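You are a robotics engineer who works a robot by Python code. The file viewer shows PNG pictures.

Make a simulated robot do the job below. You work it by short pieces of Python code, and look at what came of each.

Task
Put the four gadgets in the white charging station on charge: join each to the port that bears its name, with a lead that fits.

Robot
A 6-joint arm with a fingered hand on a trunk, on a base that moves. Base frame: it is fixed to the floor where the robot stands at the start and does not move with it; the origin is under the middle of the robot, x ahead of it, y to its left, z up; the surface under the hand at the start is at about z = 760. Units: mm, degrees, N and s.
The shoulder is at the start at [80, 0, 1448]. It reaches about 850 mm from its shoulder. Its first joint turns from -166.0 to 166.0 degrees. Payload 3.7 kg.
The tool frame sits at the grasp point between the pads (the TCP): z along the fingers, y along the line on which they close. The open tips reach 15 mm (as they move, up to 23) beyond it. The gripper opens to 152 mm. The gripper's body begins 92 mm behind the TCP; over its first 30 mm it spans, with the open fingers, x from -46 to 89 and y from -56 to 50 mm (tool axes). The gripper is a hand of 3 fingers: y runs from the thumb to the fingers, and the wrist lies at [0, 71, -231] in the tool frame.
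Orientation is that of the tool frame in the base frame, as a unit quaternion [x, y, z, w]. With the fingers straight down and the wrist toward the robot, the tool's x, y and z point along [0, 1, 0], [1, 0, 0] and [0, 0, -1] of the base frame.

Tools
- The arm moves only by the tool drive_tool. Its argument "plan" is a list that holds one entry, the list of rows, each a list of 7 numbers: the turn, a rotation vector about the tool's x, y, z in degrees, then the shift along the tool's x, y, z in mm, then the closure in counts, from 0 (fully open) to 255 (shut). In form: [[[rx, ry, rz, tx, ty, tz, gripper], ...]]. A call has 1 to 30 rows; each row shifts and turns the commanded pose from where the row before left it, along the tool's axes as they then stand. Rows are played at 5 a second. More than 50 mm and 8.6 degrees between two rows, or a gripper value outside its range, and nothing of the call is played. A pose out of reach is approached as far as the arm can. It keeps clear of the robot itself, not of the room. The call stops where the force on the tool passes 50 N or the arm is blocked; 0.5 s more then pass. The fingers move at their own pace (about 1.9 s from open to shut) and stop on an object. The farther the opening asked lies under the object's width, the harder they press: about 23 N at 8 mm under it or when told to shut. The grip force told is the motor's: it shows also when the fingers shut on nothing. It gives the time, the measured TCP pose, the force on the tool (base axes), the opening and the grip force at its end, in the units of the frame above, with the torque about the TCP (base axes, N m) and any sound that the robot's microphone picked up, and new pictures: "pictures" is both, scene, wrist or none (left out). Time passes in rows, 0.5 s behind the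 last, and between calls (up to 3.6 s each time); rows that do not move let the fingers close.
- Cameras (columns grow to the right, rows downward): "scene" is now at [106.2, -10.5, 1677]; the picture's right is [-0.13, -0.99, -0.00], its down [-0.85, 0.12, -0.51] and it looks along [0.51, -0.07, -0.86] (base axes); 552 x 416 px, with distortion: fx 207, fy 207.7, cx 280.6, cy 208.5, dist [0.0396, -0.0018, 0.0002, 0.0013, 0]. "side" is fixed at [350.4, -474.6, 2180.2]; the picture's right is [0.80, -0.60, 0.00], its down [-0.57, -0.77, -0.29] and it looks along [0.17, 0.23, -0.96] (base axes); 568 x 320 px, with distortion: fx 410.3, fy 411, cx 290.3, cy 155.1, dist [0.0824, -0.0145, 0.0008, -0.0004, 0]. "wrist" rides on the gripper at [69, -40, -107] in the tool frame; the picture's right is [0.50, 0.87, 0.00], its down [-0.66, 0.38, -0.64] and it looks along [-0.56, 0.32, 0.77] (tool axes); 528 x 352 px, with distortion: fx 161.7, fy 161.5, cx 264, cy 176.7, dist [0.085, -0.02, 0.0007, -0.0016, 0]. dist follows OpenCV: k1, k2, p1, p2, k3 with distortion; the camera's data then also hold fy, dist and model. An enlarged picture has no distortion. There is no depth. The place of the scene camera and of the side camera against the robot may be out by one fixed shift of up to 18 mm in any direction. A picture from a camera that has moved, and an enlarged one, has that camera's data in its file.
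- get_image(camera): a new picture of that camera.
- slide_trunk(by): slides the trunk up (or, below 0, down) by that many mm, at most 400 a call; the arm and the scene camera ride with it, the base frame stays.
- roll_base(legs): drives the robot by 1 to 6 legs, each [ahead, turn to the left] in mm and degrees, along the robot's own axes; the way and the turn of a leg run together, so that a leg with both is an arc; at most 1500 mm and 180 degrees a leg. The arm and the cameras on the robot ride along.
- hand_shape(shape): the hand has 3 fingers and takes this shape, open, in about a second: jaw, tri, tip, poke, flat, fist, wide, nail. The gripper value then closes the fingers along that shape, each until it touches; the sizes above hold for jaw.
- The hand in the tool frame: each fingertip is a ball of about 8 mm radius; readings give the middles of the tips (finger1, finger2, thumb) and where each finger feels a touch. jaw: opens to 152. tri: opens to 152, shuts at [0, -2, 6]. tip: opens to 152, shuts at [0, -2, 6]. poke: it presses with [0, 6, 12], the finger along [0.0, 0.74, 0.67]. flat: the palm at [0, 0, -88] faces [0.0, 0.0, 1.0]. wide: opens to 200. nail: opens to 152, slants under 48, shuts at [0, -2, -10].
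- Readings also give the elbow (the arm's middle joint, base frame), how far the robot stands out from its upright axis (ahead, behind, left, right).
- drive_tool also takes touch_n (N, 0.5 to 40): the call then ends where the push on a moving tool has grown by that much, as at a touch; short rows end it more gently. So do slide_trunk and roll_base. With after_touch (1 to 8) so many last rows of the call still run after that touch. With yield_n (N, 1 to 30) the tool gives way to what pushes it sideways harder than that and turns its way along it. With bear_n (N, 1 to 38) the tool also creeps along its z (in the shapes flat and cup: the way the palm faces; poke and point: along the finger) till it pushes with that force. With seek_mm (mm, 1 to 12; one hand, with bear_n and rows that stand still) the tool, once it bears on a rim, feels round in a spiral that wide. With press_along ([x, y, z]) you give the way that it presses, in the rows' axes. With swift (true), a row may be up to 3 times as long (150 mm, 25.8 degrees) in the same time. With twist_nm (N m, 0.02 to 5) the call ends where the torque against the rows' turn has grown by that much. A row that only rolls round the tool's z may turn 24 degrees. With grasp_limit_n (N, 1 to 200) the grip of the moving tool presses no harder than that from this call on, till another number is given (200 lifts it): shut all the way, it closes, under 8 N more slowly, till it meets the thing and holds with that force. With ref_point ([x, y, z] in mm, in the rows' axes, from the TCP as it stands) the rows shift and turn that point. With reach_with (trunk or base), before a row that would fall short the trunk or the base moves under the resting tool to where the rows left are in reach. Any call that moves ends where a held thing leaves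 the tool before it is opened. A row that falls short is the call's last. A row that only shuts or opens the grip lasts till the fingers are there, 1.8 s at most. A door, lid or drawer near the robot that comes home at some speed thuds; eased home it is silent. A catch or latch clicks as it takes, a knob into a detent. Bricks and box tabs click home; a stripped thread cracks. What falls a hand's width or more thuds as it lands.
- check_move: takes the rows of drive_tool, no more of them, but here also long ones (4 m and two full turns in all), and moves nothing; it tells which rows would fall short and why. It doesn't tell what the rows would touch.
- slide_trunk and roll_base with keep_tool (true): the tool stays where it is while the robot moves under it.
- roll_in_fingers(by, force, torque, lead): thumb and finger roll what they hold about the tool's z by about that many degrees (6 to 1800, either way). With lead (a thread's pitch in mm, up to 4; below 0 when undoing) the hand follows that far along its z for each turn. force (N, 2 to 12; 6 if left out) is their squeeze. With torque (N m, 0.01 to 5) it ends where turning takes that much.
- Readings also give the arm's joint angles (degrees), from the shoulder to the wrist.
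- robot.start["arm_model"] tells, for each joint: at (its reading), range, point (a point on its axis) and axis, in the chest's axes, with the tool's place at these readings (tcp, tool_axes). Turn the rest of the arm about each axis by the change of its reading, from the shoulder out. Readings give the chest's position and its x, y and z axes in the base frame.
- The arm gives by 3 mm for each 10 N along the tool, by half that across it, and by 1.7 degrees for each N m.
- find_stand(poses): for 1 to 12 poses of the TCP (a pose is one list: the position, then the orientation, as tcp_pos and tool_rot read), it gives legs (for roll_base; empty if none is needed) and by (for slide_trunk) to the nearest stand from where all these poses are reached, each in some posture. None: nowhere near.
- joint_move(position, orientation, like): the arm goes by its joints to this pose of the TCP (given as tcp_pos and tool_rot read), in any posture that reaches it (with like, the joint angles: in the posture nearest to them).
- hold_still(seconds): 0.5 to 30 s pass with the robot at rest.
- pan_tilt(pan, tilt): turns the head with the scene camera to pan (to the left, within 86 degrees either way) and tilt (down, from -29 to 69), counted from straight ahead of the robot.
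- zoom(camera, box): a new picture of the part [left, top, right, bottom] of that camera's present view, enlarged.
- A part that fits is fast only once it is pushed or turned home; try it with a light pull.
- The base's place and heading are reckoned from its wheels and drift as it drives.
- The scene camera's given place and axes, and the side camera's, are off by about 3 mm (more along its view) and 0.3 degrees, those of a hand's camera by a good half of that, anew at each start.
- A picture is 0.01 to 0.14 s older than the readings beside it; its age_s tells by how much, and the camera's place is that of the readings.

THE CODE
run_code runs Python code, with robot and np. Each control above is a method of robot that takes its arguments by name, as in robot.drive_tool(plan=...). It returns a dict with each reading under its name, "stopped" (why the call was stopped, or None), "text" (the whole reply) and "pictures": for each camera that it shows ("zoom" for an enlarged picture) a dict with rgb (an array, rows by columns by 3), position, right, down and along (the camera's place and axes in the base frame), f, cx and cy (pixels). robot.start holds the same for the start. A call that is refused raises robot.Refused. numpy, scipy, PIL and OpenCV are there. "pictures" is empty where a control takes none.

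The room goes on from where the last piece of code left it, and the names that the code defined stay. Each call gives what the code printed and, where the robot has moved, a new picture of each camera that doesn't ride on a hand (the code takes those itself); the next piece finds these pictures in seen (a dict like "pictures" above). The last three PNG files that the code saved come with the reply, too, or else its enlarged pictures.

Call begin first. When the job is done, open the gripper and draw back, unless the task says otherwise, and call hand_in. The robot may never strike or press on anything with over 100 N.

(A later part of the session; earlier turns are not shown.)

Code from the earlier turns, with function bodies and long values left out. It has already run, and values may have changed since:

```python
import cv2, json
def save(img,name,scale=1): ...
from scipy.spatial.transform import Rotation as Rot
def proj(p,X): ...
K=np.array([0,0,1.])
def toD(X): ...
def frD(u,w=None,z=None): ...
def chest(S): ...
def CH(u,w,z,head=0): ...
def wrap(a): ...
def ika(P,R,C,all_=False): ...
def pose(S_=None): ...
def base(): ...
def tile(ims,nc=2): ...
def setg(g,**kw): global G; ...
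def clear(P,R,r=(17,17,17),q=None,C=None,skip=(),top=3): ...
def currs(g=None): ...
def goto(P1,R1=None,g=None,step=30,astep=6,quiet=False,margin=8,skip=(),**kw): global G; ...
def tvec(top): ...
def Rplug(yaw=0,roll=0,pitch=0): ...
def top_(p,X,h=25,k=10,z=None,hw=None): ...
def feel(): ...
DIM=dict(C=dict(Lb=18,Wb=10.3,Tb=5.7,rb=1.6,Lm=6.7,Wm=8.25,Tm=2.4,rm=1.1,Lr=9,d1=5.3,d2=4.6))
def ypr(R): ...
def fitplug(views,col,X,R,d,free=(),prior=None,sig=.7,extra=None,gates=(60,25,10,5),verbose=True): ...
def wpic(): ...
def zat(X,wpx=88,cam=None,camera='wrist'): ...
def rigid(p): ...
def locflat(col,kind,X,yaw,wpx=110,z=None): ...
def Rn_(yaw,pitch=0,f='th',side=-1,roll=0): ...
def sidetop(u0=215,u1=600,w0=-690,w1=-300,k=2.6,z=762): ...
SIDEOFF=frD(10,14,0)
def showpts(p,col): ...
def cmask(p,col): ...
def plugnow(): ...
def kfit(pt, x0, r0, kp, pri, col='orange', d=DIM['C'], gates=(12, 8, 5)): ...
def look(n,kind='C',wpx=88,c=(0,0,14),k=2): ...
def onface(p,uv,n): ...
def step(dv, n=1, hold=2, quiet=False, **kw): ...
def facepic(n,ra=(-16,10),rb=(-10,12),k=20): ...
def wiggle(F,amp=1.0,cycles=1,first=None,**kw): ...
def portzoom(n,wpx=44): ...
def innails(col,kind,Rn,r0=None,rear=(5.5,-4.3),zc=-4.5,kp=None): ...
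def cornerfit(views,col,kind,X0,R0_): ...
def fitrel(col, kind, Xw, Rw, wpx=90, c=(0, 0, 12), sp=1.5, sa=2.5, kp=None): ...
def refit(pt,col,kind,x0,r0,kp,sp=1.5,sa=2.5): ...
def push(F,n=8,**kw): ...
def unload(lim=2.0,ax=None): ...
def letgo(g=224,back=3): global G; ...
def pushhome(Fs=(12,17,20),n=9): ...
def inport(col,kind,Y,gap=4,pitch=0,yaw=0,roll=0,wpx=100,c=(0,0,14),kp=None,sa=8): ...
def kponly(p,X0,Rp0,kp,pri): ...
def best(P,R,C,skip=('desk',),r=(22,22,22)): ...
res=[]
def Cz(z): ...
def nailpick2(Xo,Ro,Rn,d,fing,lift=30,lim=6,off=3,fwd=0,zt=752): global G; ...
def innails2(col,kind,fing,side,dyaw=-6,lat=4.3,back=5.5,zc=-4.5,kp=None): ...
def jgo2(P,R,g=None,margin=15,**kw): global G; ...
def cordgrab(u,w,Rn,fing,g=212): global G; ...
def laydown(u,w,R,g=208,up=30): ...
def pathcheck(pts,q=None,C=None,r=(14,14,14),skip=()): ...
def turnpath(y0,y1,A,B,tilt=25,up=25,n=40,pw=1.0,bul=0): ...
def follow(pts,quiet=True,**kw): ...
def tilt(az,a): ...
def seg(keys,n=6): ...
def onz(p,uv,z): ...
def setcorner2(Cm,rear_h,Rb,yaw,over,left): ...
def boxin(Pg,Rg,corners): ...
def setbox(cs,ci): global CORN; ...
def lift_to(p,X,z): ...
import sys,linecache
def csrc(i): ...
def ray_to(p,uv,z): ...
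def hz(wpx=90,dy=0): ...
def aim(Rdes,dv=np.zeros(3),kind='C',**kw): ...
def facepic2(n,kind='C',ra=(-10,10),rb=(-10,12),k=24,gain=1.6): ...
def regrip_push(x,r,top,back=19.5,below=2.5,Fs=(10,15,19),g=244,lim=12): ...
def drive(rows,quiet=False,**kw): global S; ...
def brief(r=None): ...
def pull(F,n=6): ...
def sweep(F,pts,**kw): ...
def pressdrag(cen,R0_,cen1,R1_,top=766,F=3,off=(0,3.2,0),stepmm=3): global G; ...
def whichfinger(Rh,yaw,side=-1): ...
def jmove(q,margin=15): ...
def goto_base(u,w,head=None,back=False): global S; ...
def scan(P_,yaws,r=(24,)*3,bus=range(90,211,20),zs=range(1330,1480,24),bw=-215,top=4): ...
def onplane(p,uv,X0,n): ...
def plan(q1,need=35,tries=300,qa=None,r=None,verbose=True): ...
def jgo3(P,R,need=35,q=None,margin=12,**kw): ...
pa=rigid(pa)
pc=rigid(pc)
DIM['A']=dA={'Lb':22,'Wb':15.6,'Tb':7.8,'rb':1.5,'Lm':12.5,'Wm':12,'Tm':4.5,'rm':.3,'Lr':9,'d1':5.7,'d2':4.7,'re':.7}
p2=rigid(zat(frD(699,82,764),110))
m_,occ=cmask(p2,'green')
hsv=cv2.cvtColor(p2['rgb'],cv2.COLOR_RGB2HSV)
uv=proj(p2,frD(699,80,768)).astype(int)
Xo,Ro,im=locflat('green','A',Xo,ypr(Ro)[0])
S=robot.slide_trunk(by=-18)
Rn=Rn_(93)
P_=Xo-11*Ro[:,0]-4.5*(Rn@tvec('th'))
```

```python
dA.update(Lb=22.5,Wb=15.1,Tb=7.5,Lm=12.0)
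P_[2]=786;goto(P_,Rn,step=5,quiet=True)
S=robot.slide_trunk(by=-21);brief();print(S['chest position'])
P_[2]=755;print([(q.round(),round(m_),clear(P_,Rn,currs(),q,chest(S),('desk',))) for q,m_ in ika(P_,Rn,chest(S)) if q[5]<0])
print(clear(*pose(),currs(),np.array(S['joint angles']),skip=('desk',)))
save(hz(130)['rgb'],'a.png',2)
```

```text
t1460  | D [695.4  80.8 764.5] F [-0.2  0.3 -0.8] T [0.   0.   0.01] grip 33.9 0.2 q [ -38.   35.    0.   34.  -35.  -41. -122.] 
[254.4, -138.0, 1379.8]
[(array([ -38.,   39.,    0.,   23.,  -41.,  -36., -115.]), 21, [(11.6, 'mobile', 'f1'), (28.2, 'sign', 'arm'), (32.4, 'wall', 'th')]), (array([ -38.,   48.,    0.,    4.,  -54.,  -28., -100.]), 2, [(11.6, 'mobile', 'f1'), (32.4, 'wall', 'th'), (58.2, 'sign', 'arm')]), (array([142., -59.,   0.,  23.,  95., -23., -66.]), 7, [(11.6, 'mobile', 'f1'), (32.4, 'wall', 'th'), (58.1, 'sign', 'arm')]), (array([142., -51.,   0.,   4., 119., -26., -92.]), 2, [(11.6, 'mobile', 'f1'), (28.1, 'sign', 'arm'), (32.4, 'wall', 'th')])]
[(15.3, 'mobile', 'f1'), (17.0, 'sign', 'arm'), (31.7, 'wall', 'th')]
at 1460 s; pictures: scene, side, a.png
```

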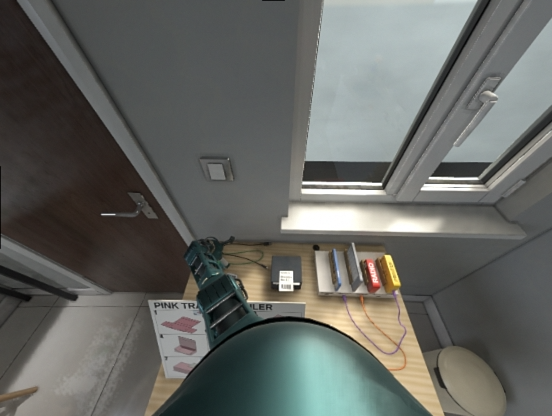

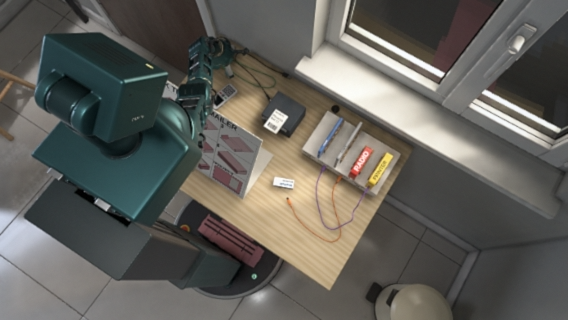

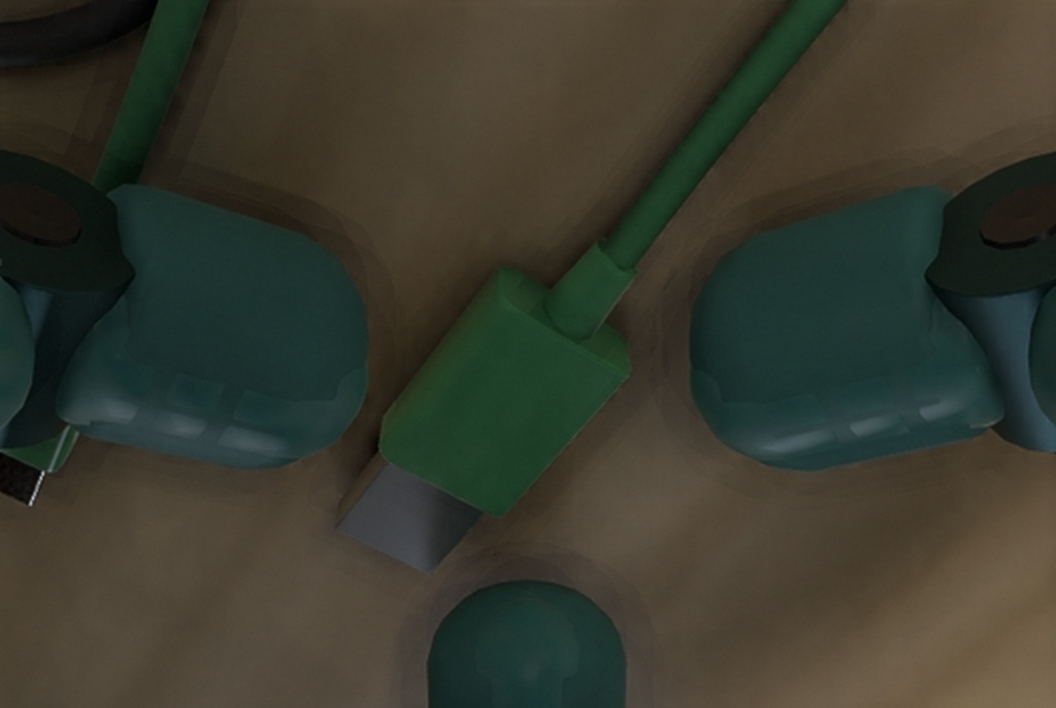

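```python
step(-11*K,9,0,touch_n=3);feel()
G=255;drive([[0,0,0,0,0,0,G]]*10,True,grasp_limit_n=7,bear_n=3);feel()
S=robot.slide_trunk(by=15);S=robot.slide_trunk(by=70);brief();feel()
save(hz(130)['rgb'],'a.png',2);save(wpic()['rgb'],'b.png',2)
```

```text
t1463 STOP: stopped in row 9: the force on the tool changed by as much as was aske | D [695.1  80.2 758.9] F [0.8 0.7 1.6] T [ 0.03 -0.01  0.  ] grip 34.8 0.1 q [ -38.   37.    0.   29.  -38.  -38. -119.] 
tips [[21.5, 13.2, -10.5], [-22.1, 12.9, -10.1], [0.2, -25.6, -9.4]] touch [[19.6, 11.6, -2.1], None, None]
  tipsD [[683.1, 58.0, 769.3], [681.0, 101.6, 769.1], [720.7, 81.4, 768.4]]  touchD [[684.6, 60.0, 760.9], None, None]
tips [[13.9, 8.6, -9.9], [-14.3, 8.0, -9.6], [0.4, -18.0, -9.9]] touch [[9.9, 3.8, -7.2], [-13.2, 3.9, -4.0], [-1.5, -11.4, -7.9]]
  tipsD [[687.2, 66.2, 768.4], [686.2, 94.4, 768.2], [713.0, 81.1, 768.5]]  touchD [[691.8, 70.5, 765.8], [690.4, 93.5, 762.6], [706.3, 82.7, 766.5]]
t1468  | D [695.   80.6 841.5] F [ 1.  -0.3 -0.6] T [0.03 0.01 0.03] grip 17.8 7.3 q [ -38.   37.    0.   29.  -38.  -38. -119.] 
tips [[13.9, 8.6, -9.9], [-14.3, 8.0, -9.6], [0.4, -18.0, -9.9]] touch [[9.2, 4.5, -7.4], [-11.6, 2.2, -3.2], [-1.1, -12.1, -7.3]]
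  tipsD [[687.2, 66.2, 851.3], [686.2, 94.4, 851.1], [713.0, 81.1, 851.4]]  touchD [[691.0, 71.1, 848.9], [692.2, 92.0, 844.7], [707.0, 82.3, 848.8]]
at 1467 s; pictures: scene, side, a.png, b.png
```

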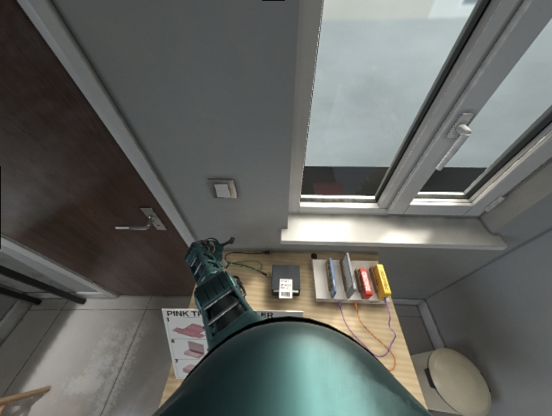

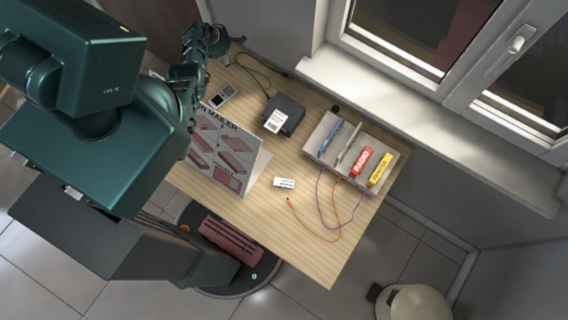

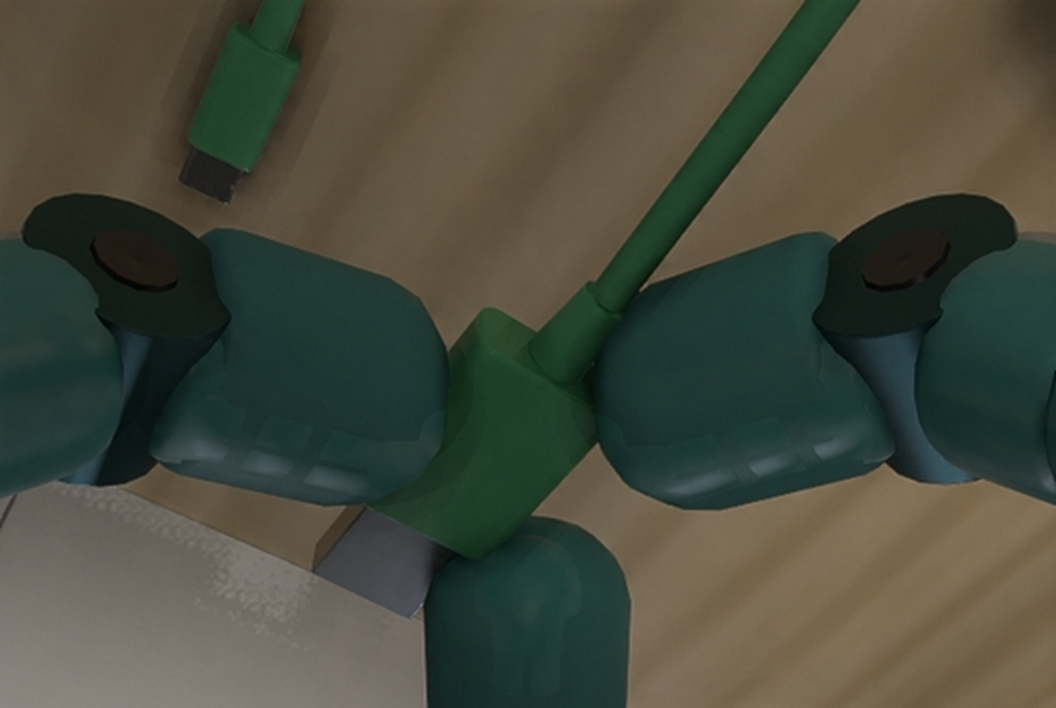

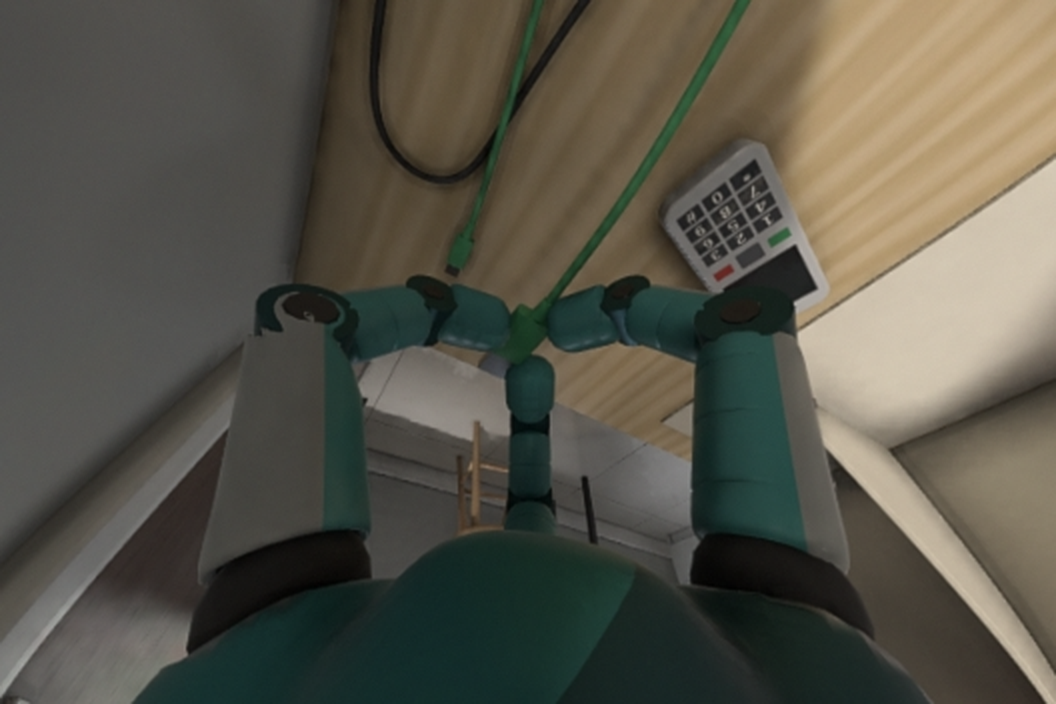

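```python
def chk(wps,C=None,q=None,P0=None,R0_=None,skip=(),n=8):
    C=C or chest(S);q=np.array(S['joint angles'],float) if q is None else np.array(q,float)
    if P0 is None: P0,R0_=pose()
    for P1,R1 in wps:
        rv=Rot.from_matrix(R0_.T@R1).as_rotvec();mm=999;cm=(999,);jump=0
        for t in np.linspace(0,1,n+1)[1:]:
            P=P0+t*(P1-P0);R=R0_@Rot.from_rotvec(rv*t).as_matrix();ss=ika(P,R,C,True)
            if not ss: print('out of reach',toD(P).round());return
            qn,m_=min(ss,key=lambda s:np.abs(wrap(s[0]-q)).sum());jump=max(jump,np.abs(qn-q).max());q=qn;mm=min(mm,m_);cm=min(cm,clear(P,R,currs(),q,C,skip)[0])
        print(toD(P1).round(),q.round().astype(int),'m',round(mm),'jump',round(jump),cm);P0,R0_=P1,R1
    return q
Rg=Rn_(93)
wps=[(frD(680,70,950),tilt(35,10)@Rg),(frD(665,60,1080),tilt(35,30)@Rg),(frD(660,50,1200),tilt(35,50)@Rg),(frD(660,50,1330),tilt(35,68)@Rg)]
chk(wps)
```

```text
[680.  70. 950.] [ -38   18    0   84  -27  -61 -136] m 36 jump 13 (39.3, 'wall', 'th')
[ 665.   60. 1080.] [ -40    8    0  117  -29  -64 -137] m 30 jump 5 (62.1, 'wall', 'th')
[ 660.   50. 1200.] [ -40    5    0  135  -32  -59 -136] m 12 jump 3 (68.7, 'switch', 'th')
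[ 660.   50. 1330.] [ -41   11    0  145  -33  -57 -137] m 2 jump 2 (83.8, 'sign', 'arm')
at 1467 s; pictures: none, as the robot has not moved
```

```python
for P_,R_ in wps[:2]: goto(P_,R_,step=20,astep=4,quiet=True)
a1=zat(frD(690,-20,850),150,camera='side')['rgb']
goto(*wps[2],step=20,astep=4);feel()
S=robot.hold_still(seconds=1)
a2=zat(frD(690,-20,850),150,camera='side')['rgb']
save(tile([a1,a2],1),'a.png',1.5);save(wpic()['rgb'],'b.png',2)
```

```text
t1473  | D [ 661.8   50.7 1197.9] F [ 0.9 -0.   0.1] T [-0.01  0.01 -0.07] grip 17.7 7.2 q [ -40.    5.    0.  135.  -32.  -59. -136.] 
tips [[13.9, 8.6, -9.9], [-14.3, 8.0, -9.6], [0.4, -18.0, -9.9]] touch [[10.0, 3.7, -6.1], [-11.4, 2.5, -3.9], [-0.8, -12.6, -6.7]]
  tipsD [[652.0, 35.0, 1193.0], [646.8, 60.2, 1204.6], [669.1, 43.8, 1215.8]]  touchD [[657.2, 39.5, 1195.4], [655.1, 59.4, 1203.4], [666.8, 46.9, 1210.7]]
at 1475 s; pictures: scene, side, a.png, b.png
```

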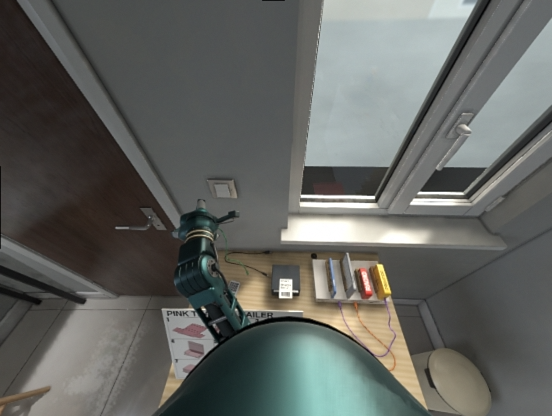

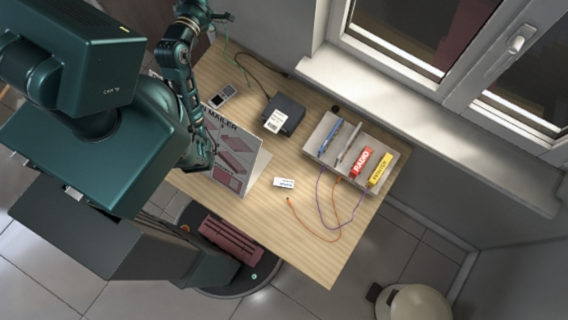

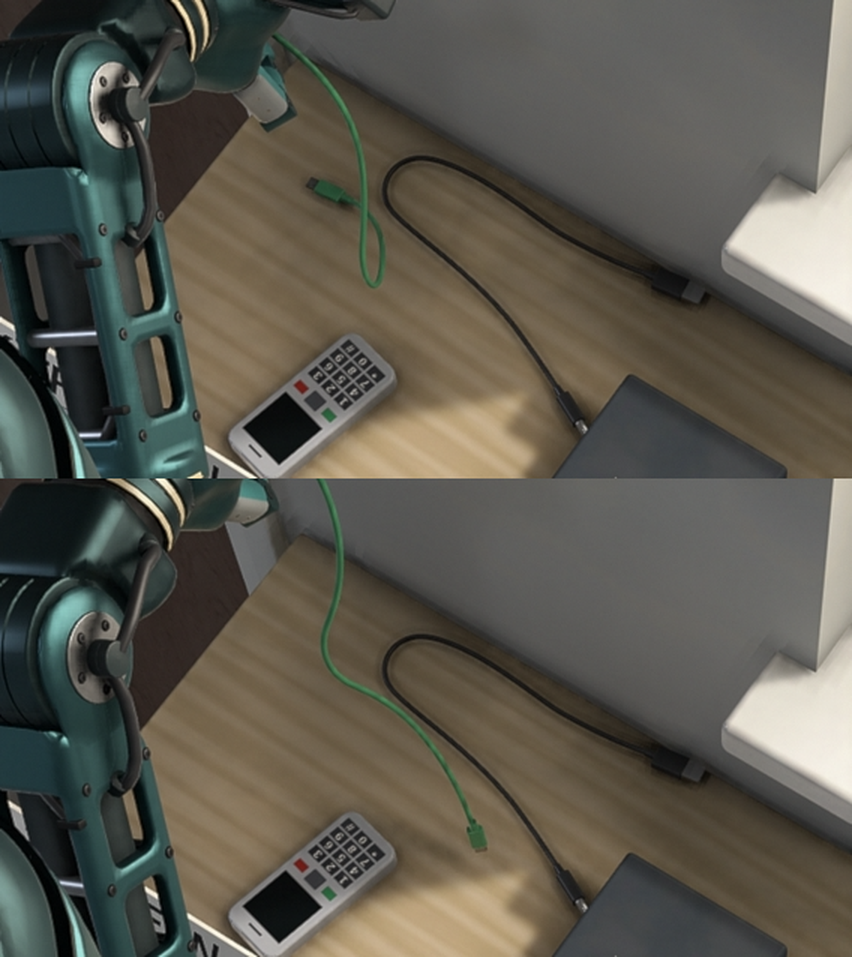

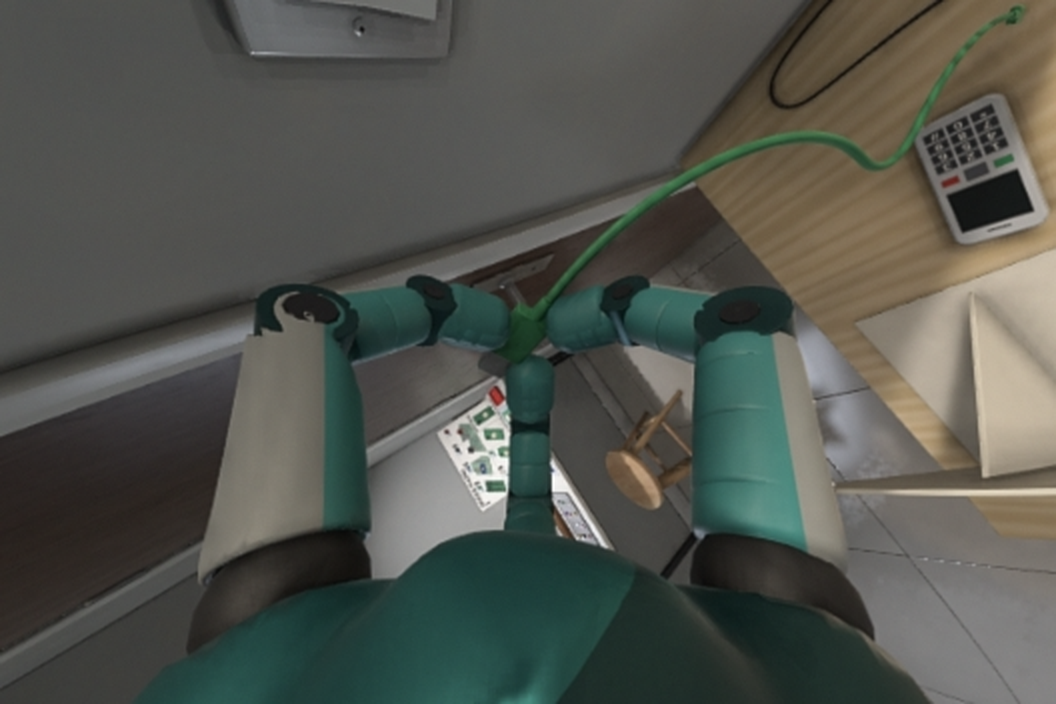

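```python
S=robot.roll_base(legs=[[-110,0]],keep_tool=True);brief();base()
goto(frD(640,40,1340),tilt(28,70)@Rn_(88),step=20,astep=4)
C2=CH(-60,-222,1465,2)
P,R=pose()
q_=min(ika(P,R,C2),key=lambda s:np.abs(s[0]-np.array(S['joint angles'])).sum(),default=None);print(q_)
```

```text
t1480  | D [ 658.5   51.6 1198.1] F [-0.   0.5 -0.3] T [-0.02 -0.02  0.02] grip 17.7 7.6 q [ -28.   17.    0.  116.  -21.  -50. -141.] 
base D [  79. -219.] head D 2.1 chest [  80. -222. 1461.] out [621.0, 268.0, 304.0, 304.0]
t1482  | D [ 640.5   41.3 1340.4] F [ 0.2 -0.2 -0.3] T [0.01 0.02 0.01] grip 17.0 4.4 q [ -33.   20.    0.  130.  -35.  -49. -134.] 
(array([ -22.37,   34.38,    0.  ,   99.97,  -29.11,  -31.86, -129.86]), np.float64(42.144284495477876))
at 1482 s; pictures: scene, side
```

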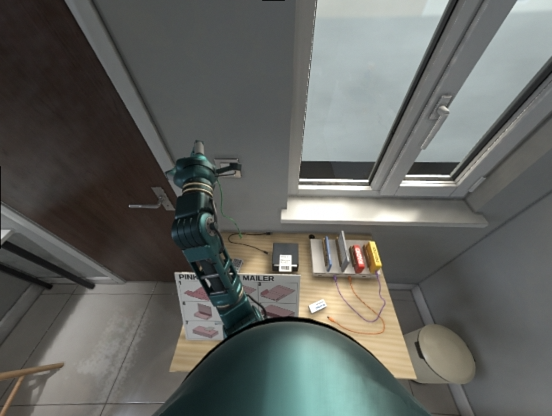

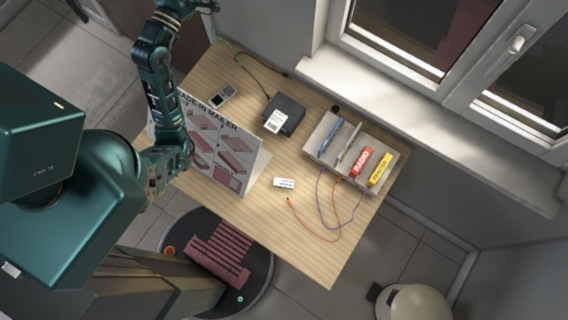

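```python
feel();save(hz(130)['rgb'],'a.png',1.5)
S=robot.roll_base(legs=[[-150,0]],keep_tool=True);brief();base()
wps=[(frD(610,20,1510),tilt(22,85)@Rn_(85)),(frD(600,-200,1510),tilt(2,85)@Rn_(75)),(frD(520,-380,1500),tilt(-18,82)@Rn_(65)),(frD(430,-400,1380),tilt(-24,65)@Rn_(65)),(frD(390,-370,1250),tilt(-24,45)@Rn_(65))]
chk(wps)
```

```text
tips [[13.4, 6.4, -11.2], [-13.3, 7.7, -9.6], [0.4, -18.0, -9.9]] touch [[8.1, 2.9, -6.9], [-11.4, 1.2, -6.9], [-4.2, -12.2, -4.2]]
  tipsD [[631.6, 26.9, 1332.7], [625.2, 50.5, 1343.6], [641.3, 31.1, 1358.3]]  touchD [[635.5, 32.2, 1336.6], [631.2, 48.2, 1347.1], [642.0, 39.3, 1353.7]]
t1487  | D [ 640.6   41.4 1339.9] F [-0.5 -0.6  0.9] T [ 0.03  0.02 -0.02] grip 16.1 6.7 q [ -22.   36.    0.   97.  -30.  -31. -129.] 
base D [ -72. -228.] head D 2.0 chest [ -69. -228. 1462.] out [739.0, 268.0, 304.0, 304.0]
[ 610.   20. 1510.] [ -25   45    0  109  -36  -37 -131] m 38 jump 2 (151.7, 'wall', 'th')
[ 600. -200. 1510.] [  -4   40    0  123  -22  -41 -152] m 20 jump 3 (190.6, 'wall', 'th')
[ 520. -380. 1500.] [  17   36    0  137  -10  -52 -171] m 1 jump 3 (208.9, 'sign', 'arm')
[ 430. -400. 1380.] [  23   21    0  153   -4  -69 -179] m -7 jump 3 (218.5, 'sign', 'arm')
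[ 390. -370. 1250.] [  19    7    0  154   -8  -76 -177] m -8 jump 2 (222.2, 'sign', 'f2')
at 1487 s; pictures: scene, side, a.png
```

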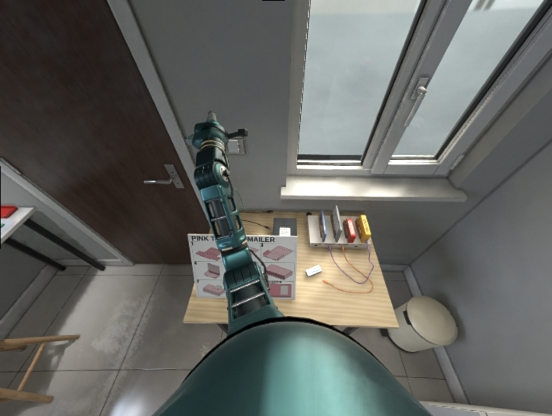

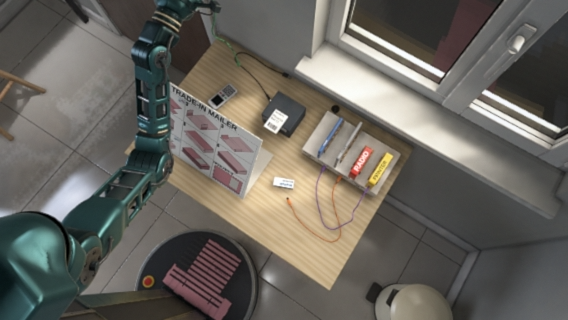

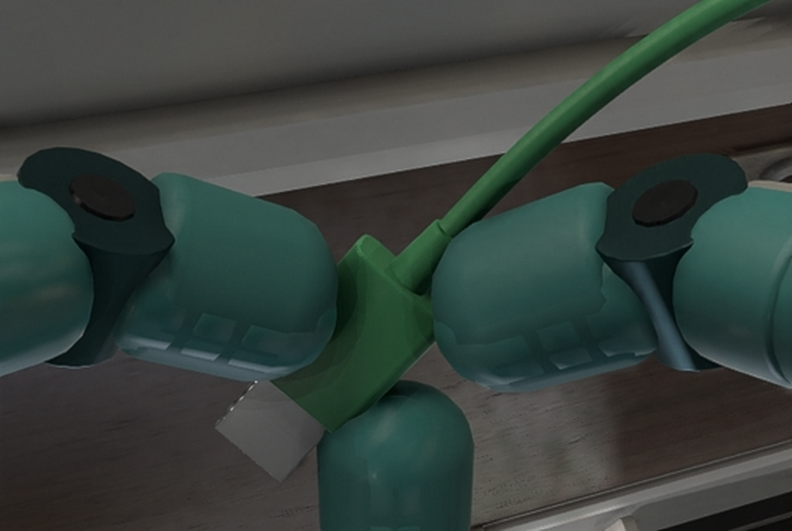

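```python
for bu in (-70,-150,-220):
    C=CH(bu,-228,1462,2)
    for P_ in (frD(530,-330,1380),frD(400,-390,1230),frD(300,-560,1080),frD(290,-600,950),frD(290,-450,800)):
        az=np.degrees(np.arctan2(toD(P_)[1]+228,toD(P_)[0]-bu-80));o=[]
        for a in range(0,90,10):
            for yaw in (45,):
                for q,m_ in ika(P_,tilt(az,a)@Rn_(yaw),C):
                    if abs(q[0])<100 and q[5]<0: o.append((round(m_),a,yaw,q.round().astype(int).tolist()))
        o.sort(reverse=True);print(bu,toD(P_).round(),round(az),o[:2])
```

```text
-70 [ 530. -330. 1380.] -11 [(16, 40, 45, [7, 48, 0, 126, -27, -99, -156]), (15, 50, 45, [6, 41, 0, 132, -28, -88, -151])]
-70 [ 400. -390. 1230.] -23 [(15, 80, 45, [17, -17, 0, 132, -99, -21, -66]), (7, 70, 45, [17, -14, 0, 140, -53, -27, -116])]
-70 [ 300. -560. 1080.] -49 [(32, 60, 45, [53, -15, 0, 115, 91, -4, 87]), (7, 50, 45, [53, -12, 0, 121, 12, -20, 165])]
-70 [ 290. -600.  950.] -53 [(36, 40, 45, [58, -5, 0, 95, 38, -12, 136]), (27, 50, 45, [58, -7, 0, 88, 137, -12, 36])]
-70 [ 290. -450.  800.] -38 [(29, 20, 45, [39, -9, 0, 78, -32, -11, -143]), (20, 30, 45, [39, -11, 0, 72, -144, -10, -30])]
-150 [ 530. -330. 1380.] -10 [(31, 80, 45, [6, 27, 0, 116, -48, -38, -113]), (31, 60, 45, [6, 39, 0, 116, -31, -65, -138])]
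-150 [ 400. -390. 1230.] -19 [(26, 80, 45, [15, -4, 0, 121, -92, -22, -70]), (19, 70, 45, [15, -1, 0, 128, -51, -29, -114])]
-150 [ 300. -560. 1080.] -42 [(40, 60, 45, [44, -6, 0, 107, -69, -3, -109]), (1, 50, 45, [44, -3, 0, 112, -7, -20, -171])]
-150 [ 290. -600.  950.] -46 [(1, 40, 45, [48, 4, 0, 85, 8, -8, 171])]
-150 [ 290. -450.  800.] -32 [(53, 20, 45, [31, 3, 0, 65, -50, -14, -119]), (41, 30, 45, [30, 0, 0, 61, -123, -14, -45])]
-220 [ 530. -330. 1380.] -9 [(49, 80, 45, [6, 36, 0, 98, -58, -33, -100]), (48, 70, 45, [6, 41, 0, 99, -42, -44, -119])]
-220 [ 400. -390. 1230.] -17 [(39, 80, 45, [13, 7, 0, 108, -95, -23, -65]), (32, 70, 45, [13, 10, 0, 115, -55, -28, -108])]
-220 [ 300. -560. 1080.] -37 [(50, 60, 45, [38, 3, 0, 97, -87, -6, -87]), (17, 50, 45, [38, 6, 0, 102, -20, -19, -155])]
-220 [ 290. -600.  950.] -41 [(25, 40, 45, [42, 13, 0, 73, -30, -6, -147]), (3, 30, 45, [42, 17, 0, 74, -9, -21, -169])]
-220 [ 290. -450.  800.] -27 [(46, 20, 45, [26, 16, 0, 48, -71, -15, -94]), (42, 10, 45, [26, 21, 0, 44, -39, -22, -127])]
at 1487 s; pictures: none, as the robot has not moved
```

```python
goto(frD(650,20,1380),tilt(22,70)@Rn_(80),step=20,astep=4,quiet=True)
S=robot.roll_base(legs=[[-100,0]]);brief();base()
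wps=[(frD(545,-150,1390),tilt(6,68)@Rn_(65)),(frD(530,-340,1390),tilt(-10,65)@Rn_(50)),(frD(420,-400,1290),tilt(-19,58)@Rn_(42))]
q_=chk(wps)
```

```text
t1490  | D [ 550.3   14.3 1380.6] F [ 0.4 -0.4  0.3] T [ 0.01  0.01 -0.04] grip 15.3 6.7 q [ -23.   41.    0.   98.  -38.  -40. -125.] 
base D [-170. -234.] head D 2.3 chest [-170. -232. 1461.] out [745.0, 268.0, 304.0, 304.0]
[ 545. -150. 1390.] [ -11   38    0  110  -35  -50 -133] m 37 jump 2 (239.9, 'wall', 'th')
[ 530. -340. 1390.] [   7   39    0  113  -29  -54 -139] m 33 jump 2 (250.6, 'wall', 'th')
[ 420. -400. 1290.] [  14   20    0  129  -30  -59 -141] m 18 jump 3 (267.2, 'sign', 'f1')
at 1490 s; pictures: scene, side
```

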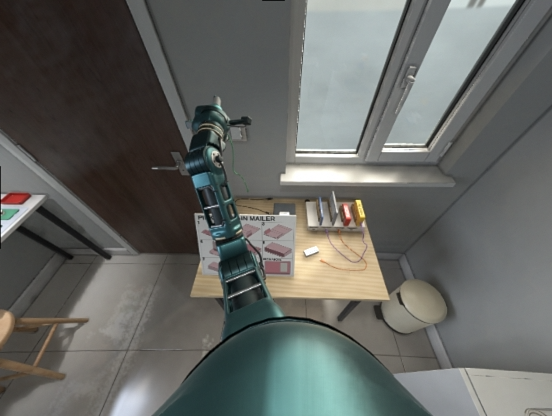

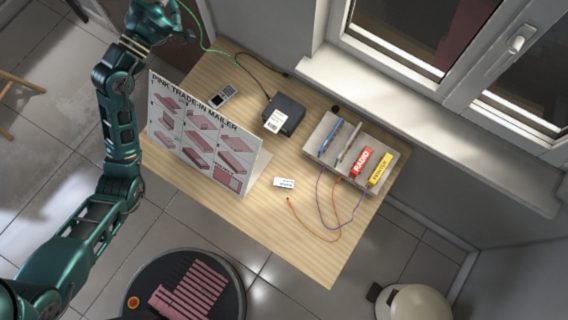

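```python
feel();i0=hz(130)['rgb']
wps=[(frD(565,-150,1400),tilt(6,66)@Rn_(68)),(frD(555,-340,1400),tilt(-10,62)@Rn_(58)),(frD(430,-400,1290),tilt(-19,55)@Rn_(45))]
if S['touch'] and all(S['touch']):
    for P_,R_ in wps: goto(P_,R_,step=22,astep=4,quiet=True)
    S=robot.hold_still(seconds=1.5);brief();feel()
save(tile([i0,hz(130)['rgb']]),'a.png');pw=wpic();save(pw['rgb'],'b.png',2)
sd=robot.zoom(camera='side',box=[200,150,400,300])['pictures']['zoom'];save(sd['rgb'],'c.png',2)
```

```text
tips [[12.1, 6.6, -10.4], [-12.3, 7.2, -9.7], [-0.8, -17.5, -10.8]] touch [[7.5, 2.6, -8.3], [-12.5, 1.2, -7.1], [-4.1, -12.0, -2.7]]
  tipsD [[539.9, 2.8, 1372.9], [536.7, 24.2, 1384.3], [548.9, 4.5, 1398.6]]  touchD [[543.0, 6.0, 1377.6], [541.7, 22.9, 1388.3], [553.0, 12.2, 1393.1]]
t1503  | D [ 429.  -396.1 1289. ] F [-0.7  0.1 -0.5] T [0.01 0.01 0.03] grip 16.0 6.7 q [  14.   23.    0.  128.  -28.  -61. -146.] mean F [ 0.1 -0.1 -0.1]
tips [[12.1, 6.6, -10.4], [-12.7, 6.8, -10.9], [-0.8, -17.5, -10.8]] touch [[7.2, 3.7, -8.1], [-11.1, 0.5, -8.4], [-4.9, -12.5, -2.9]]
  tipsD [[412.2, -398.7, 1285.9], [425.1, -379.5, 1294.8], [427.2, -402.8, 1308.4]]  touchD [[417.6, -397.3, 1288.4], [428.3, -385.1, 1297.4], [433.7, -398.9, 1301.6]]
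at 1504 s; pictures: scene, side, a.png, b.png, c.png
```

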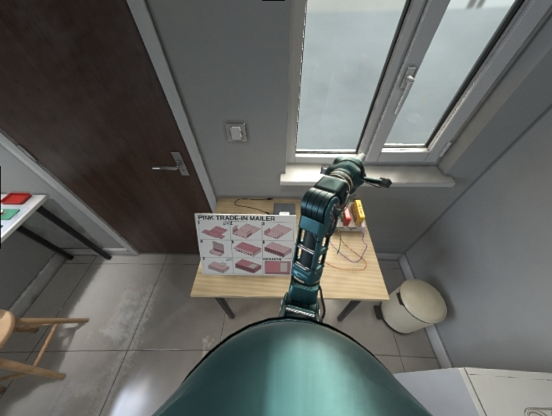

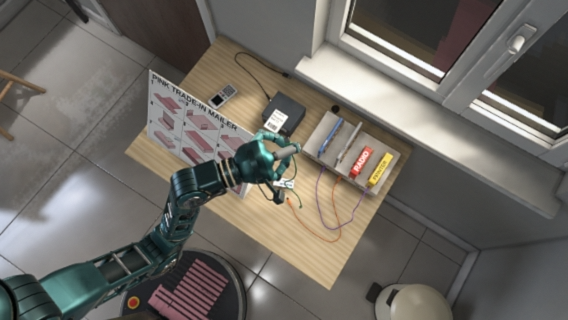

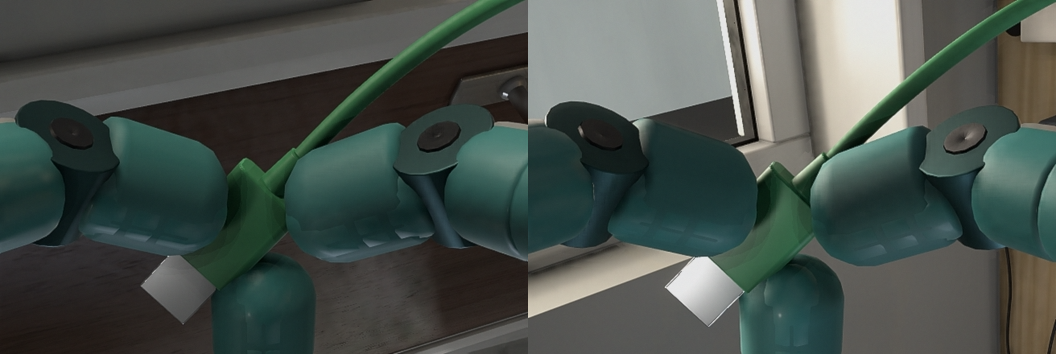

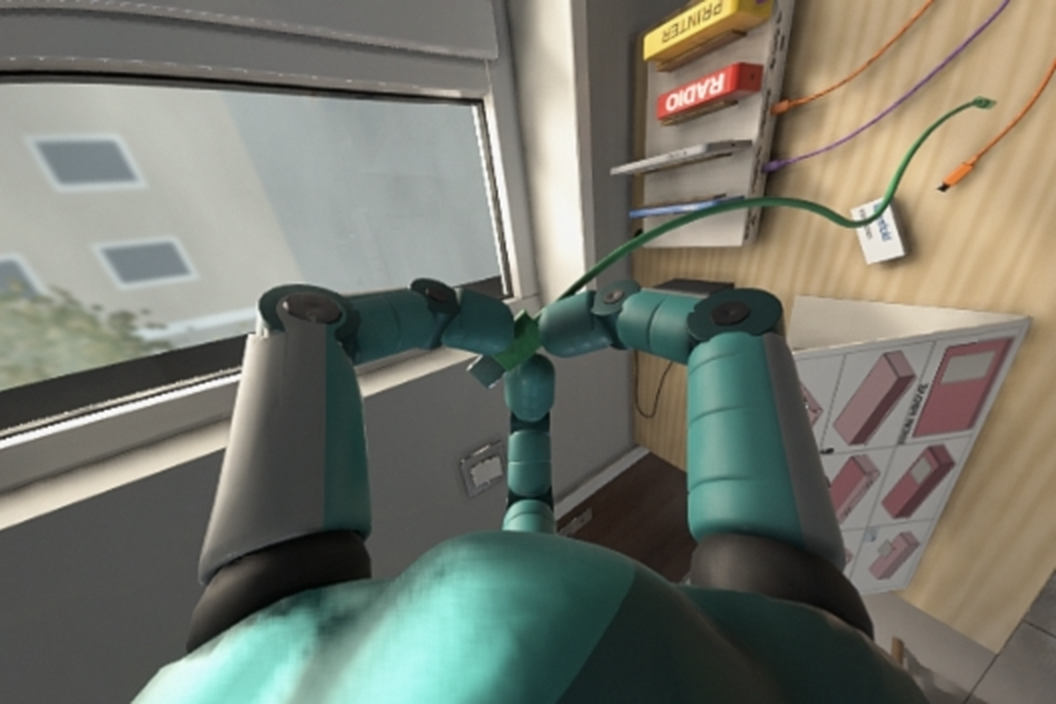

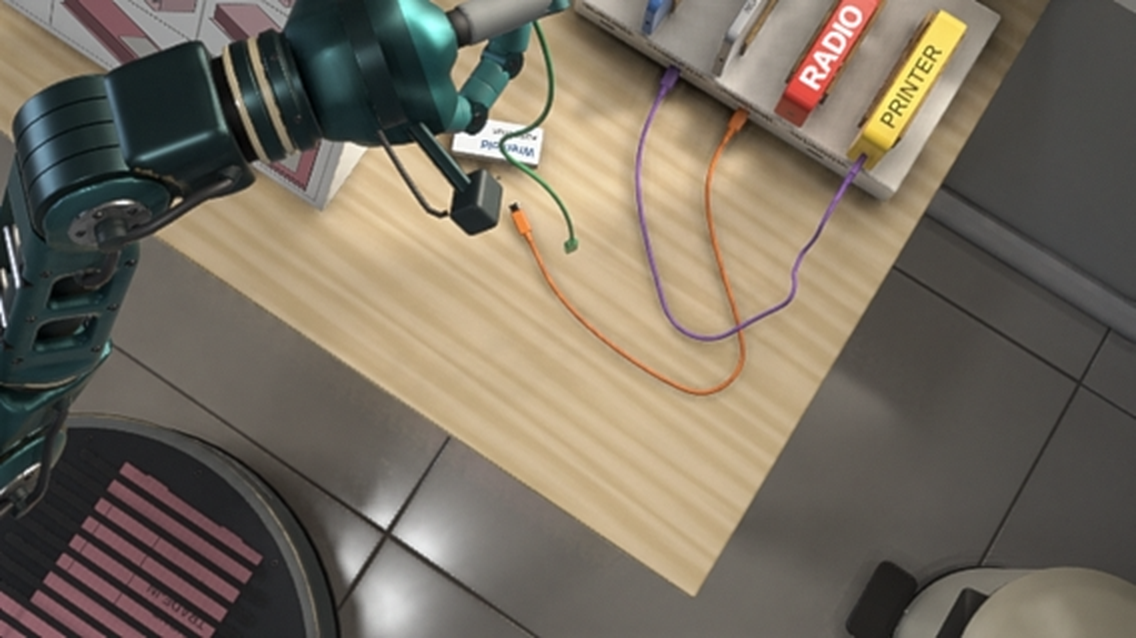

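```python
def ray(p,uv):
    X=onz(p,np.array(uv,float),p['position'][2]-100) if True else None
    d=X-p['position'];d/=np.linalg.norm(d)
    if d@p['along']<0: d=-d
    return p['position'],d
def tri(obs):
    A=np.zeros((3,3));b=np.zeros(3)
    for p,uv in obs:
        c,d=ray(p,uv);M=np.eye(3)-np.outer(d,d);A+=M;b+=M@c
    X=np.linalg.solve(A,b);return X,[float(np.linalg.norm(np.cross(X-ray(p,uv)[0],ray(p,uv)[1]))) for p,uv in obs]
def sidec(p):
    p=dict(p);p['position']=p['position']+SIDEOFF;return p
Xc_,res=tri([(pw,np.array([985,103])/2),(sidec(sd),np.array([571,246])/2)]);print(toD(Xc_),res,toD(Xc_-pose()[0]))
Xk,res=tri([(pw,np.array([872,218])/2),(sidec(sd),np.array([502,145])/2)]);print('kink',toD(Xk),res)
```

```text
Traceback (most recent call last):
  File "code304", line 13, in <module>
    Xc_,res=tri([(pw,np.array([985,103])/2),(sidec(sd),np.array([571,246])/2)]);print(toD(Xc_),res,toD(Xc_-pose()[0]))
            ~~~^^^^^^^^^^^^^^^^^^^^^^^^^^^^^^^^^^^^^^^^^^^^^^^^^^^^^^^^^^^^^^^^
  File "code304", line 9, in tri
    c,d=ray(p,uv);M=np.eye(3)-np.outer(d,d);A+=M;b+=M@c
        ~~~^^^^^^
  File "code304", line 2, in ray
    X=onz(p,np.array(uv,float),p['position'][2]-100) if True else None
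      ~~~^^^^^^^^^^^^^^^^^^^^^^^^^^^^^^^^^^^^^^^^^^^
  File "code209", line 2, in onz
    o,dv=ray(p,*uv);return o+(z-o[2])/dv[2]*dv
         ~~~^^^^^^^
TypeError: ray() takes 2 positional arguments but 3 were given
at 1504 s; pictures: none, as the robot has not moved
```

```python
import ast
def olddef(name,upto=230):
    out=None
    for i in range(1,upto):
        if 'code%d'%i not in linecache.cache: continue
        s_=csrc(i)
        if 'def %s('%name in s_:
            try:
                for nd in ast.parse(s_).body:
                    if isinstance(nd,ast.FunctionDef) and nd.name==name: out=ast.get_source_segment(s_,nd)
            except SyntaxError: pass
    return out
for n in ('ray','tri','plan','scan','chk','aim','pull','sweep','hz','jmove','onplane','sidec','boxin','setbox','lift_to','whichfinger'):
    s_=olddef(n)
    if s_: print(s_,'\n')
exec(olddef('ray'))
def tri2(obs):
    A=np.zeros((3,3));b=np.zeros(3);rs=[]
    for p,uv in obs:
        c,d=ray(p,*uv);d=d/np.linalg.norm(d);rs.append((c,d));M=np.eye(3)-np.outer(d,d);A+=M;b+=M@c
    X=np.linalg.solve(A,b);return X,[round(float(np.linalg.norm(np.cross(X-c,d))),1) for c,d in rs]
if olddef('tri'): exec(olddef('tri'))
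Xc_,res=tri2([(pw,np.array([985,103])/2),(sidec(sd),np.array([571,246])/2)]);print(toD(Xc_),res,toD(Xc_-pose()[0]))
Xk,res=tri2([(pw,np.array([872,218])/2),(sidec(sd),np.array([502,145])/2)]);print('kink',toD(Xk),res)
```

```text
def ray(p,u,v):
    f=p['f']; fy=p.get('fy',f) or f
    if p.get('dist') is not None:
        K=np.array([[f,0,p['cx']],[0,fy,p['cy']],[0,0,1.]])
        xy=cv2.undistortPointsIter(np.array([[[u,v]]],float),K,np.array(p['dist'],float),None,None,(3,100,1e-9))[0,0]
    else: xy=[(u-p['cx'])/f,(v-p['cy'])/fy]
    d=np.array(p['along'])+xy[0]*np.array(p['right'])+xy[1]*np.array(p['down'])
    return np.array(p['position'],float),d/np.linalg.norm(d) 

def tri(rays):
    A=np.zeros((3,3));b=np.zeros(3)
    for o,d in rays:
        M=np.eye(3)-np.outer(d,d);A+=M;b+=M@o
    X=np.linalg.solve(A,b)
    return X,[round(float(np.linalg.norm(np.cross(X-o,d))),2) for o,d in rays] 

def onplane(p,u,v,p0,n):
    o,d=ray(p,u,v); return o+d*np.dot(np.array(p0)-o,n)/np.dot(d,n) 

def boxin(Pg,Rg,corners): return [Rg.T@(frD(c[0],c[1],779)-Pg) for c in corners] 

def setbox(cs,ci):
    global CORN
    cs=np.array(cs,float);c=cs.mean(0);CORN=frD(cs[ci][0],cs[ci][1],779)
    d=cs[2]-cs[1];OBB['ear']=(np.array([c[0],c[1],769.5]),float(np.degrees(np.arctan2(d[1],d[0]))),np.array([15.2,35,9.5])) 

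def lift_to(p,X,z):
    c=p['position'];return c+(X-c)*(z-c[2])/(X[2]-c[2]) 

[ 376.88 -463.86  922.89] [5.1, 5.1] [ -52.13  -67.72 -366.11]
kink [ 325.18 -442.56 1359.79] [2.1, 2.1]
at 1504 s; pictures: none, as the robot has not moved
```

```python
exec(olddef('onplane'))
def topv(k=2.0,name=None):
    im=sidetop(190,600,-700,-270,k)
    if name: save(im,name)
    return im
wps=[(frD(390,-320,1270),tilt(-12,58)@Rn_(50))];chk(wps)
goto(*wps[0],step=15,astep=4,quiet=True)
S=robot.slide_trunk(by=-100);S=robot.hold_still(seconds=1);brief()
sd=robot.zoom(camera='side',box=[200,150,400,300])['pictures']['zoom'];save(sd['rgb'],'c.png',2)
pw=wpic();save(pw['rgb'],'b.png',2)
sc=zat(frD(340,-400,800),120,camera='scene');save(sc['rgb'],'a.png',1.5)
```

```text
[ 390. -320. 1270.] [   5   11    0  138  -32  -58 -140] m 9 jump 2 (234.4, 'sign', 'f1')
t1510  | D [ 389.1 -323.5 1168.9] F [-0.5 -0.   0.4] T [-0.01 -0.01 -0.02] grip 15.9 7.1 q [   5.   11.    0.  138.  -31.  -58. -141.] mean F [-0.2 -0.2 -0.2]
at 1510 s; pictures: scene, side, c.png, b.png, a.png
```

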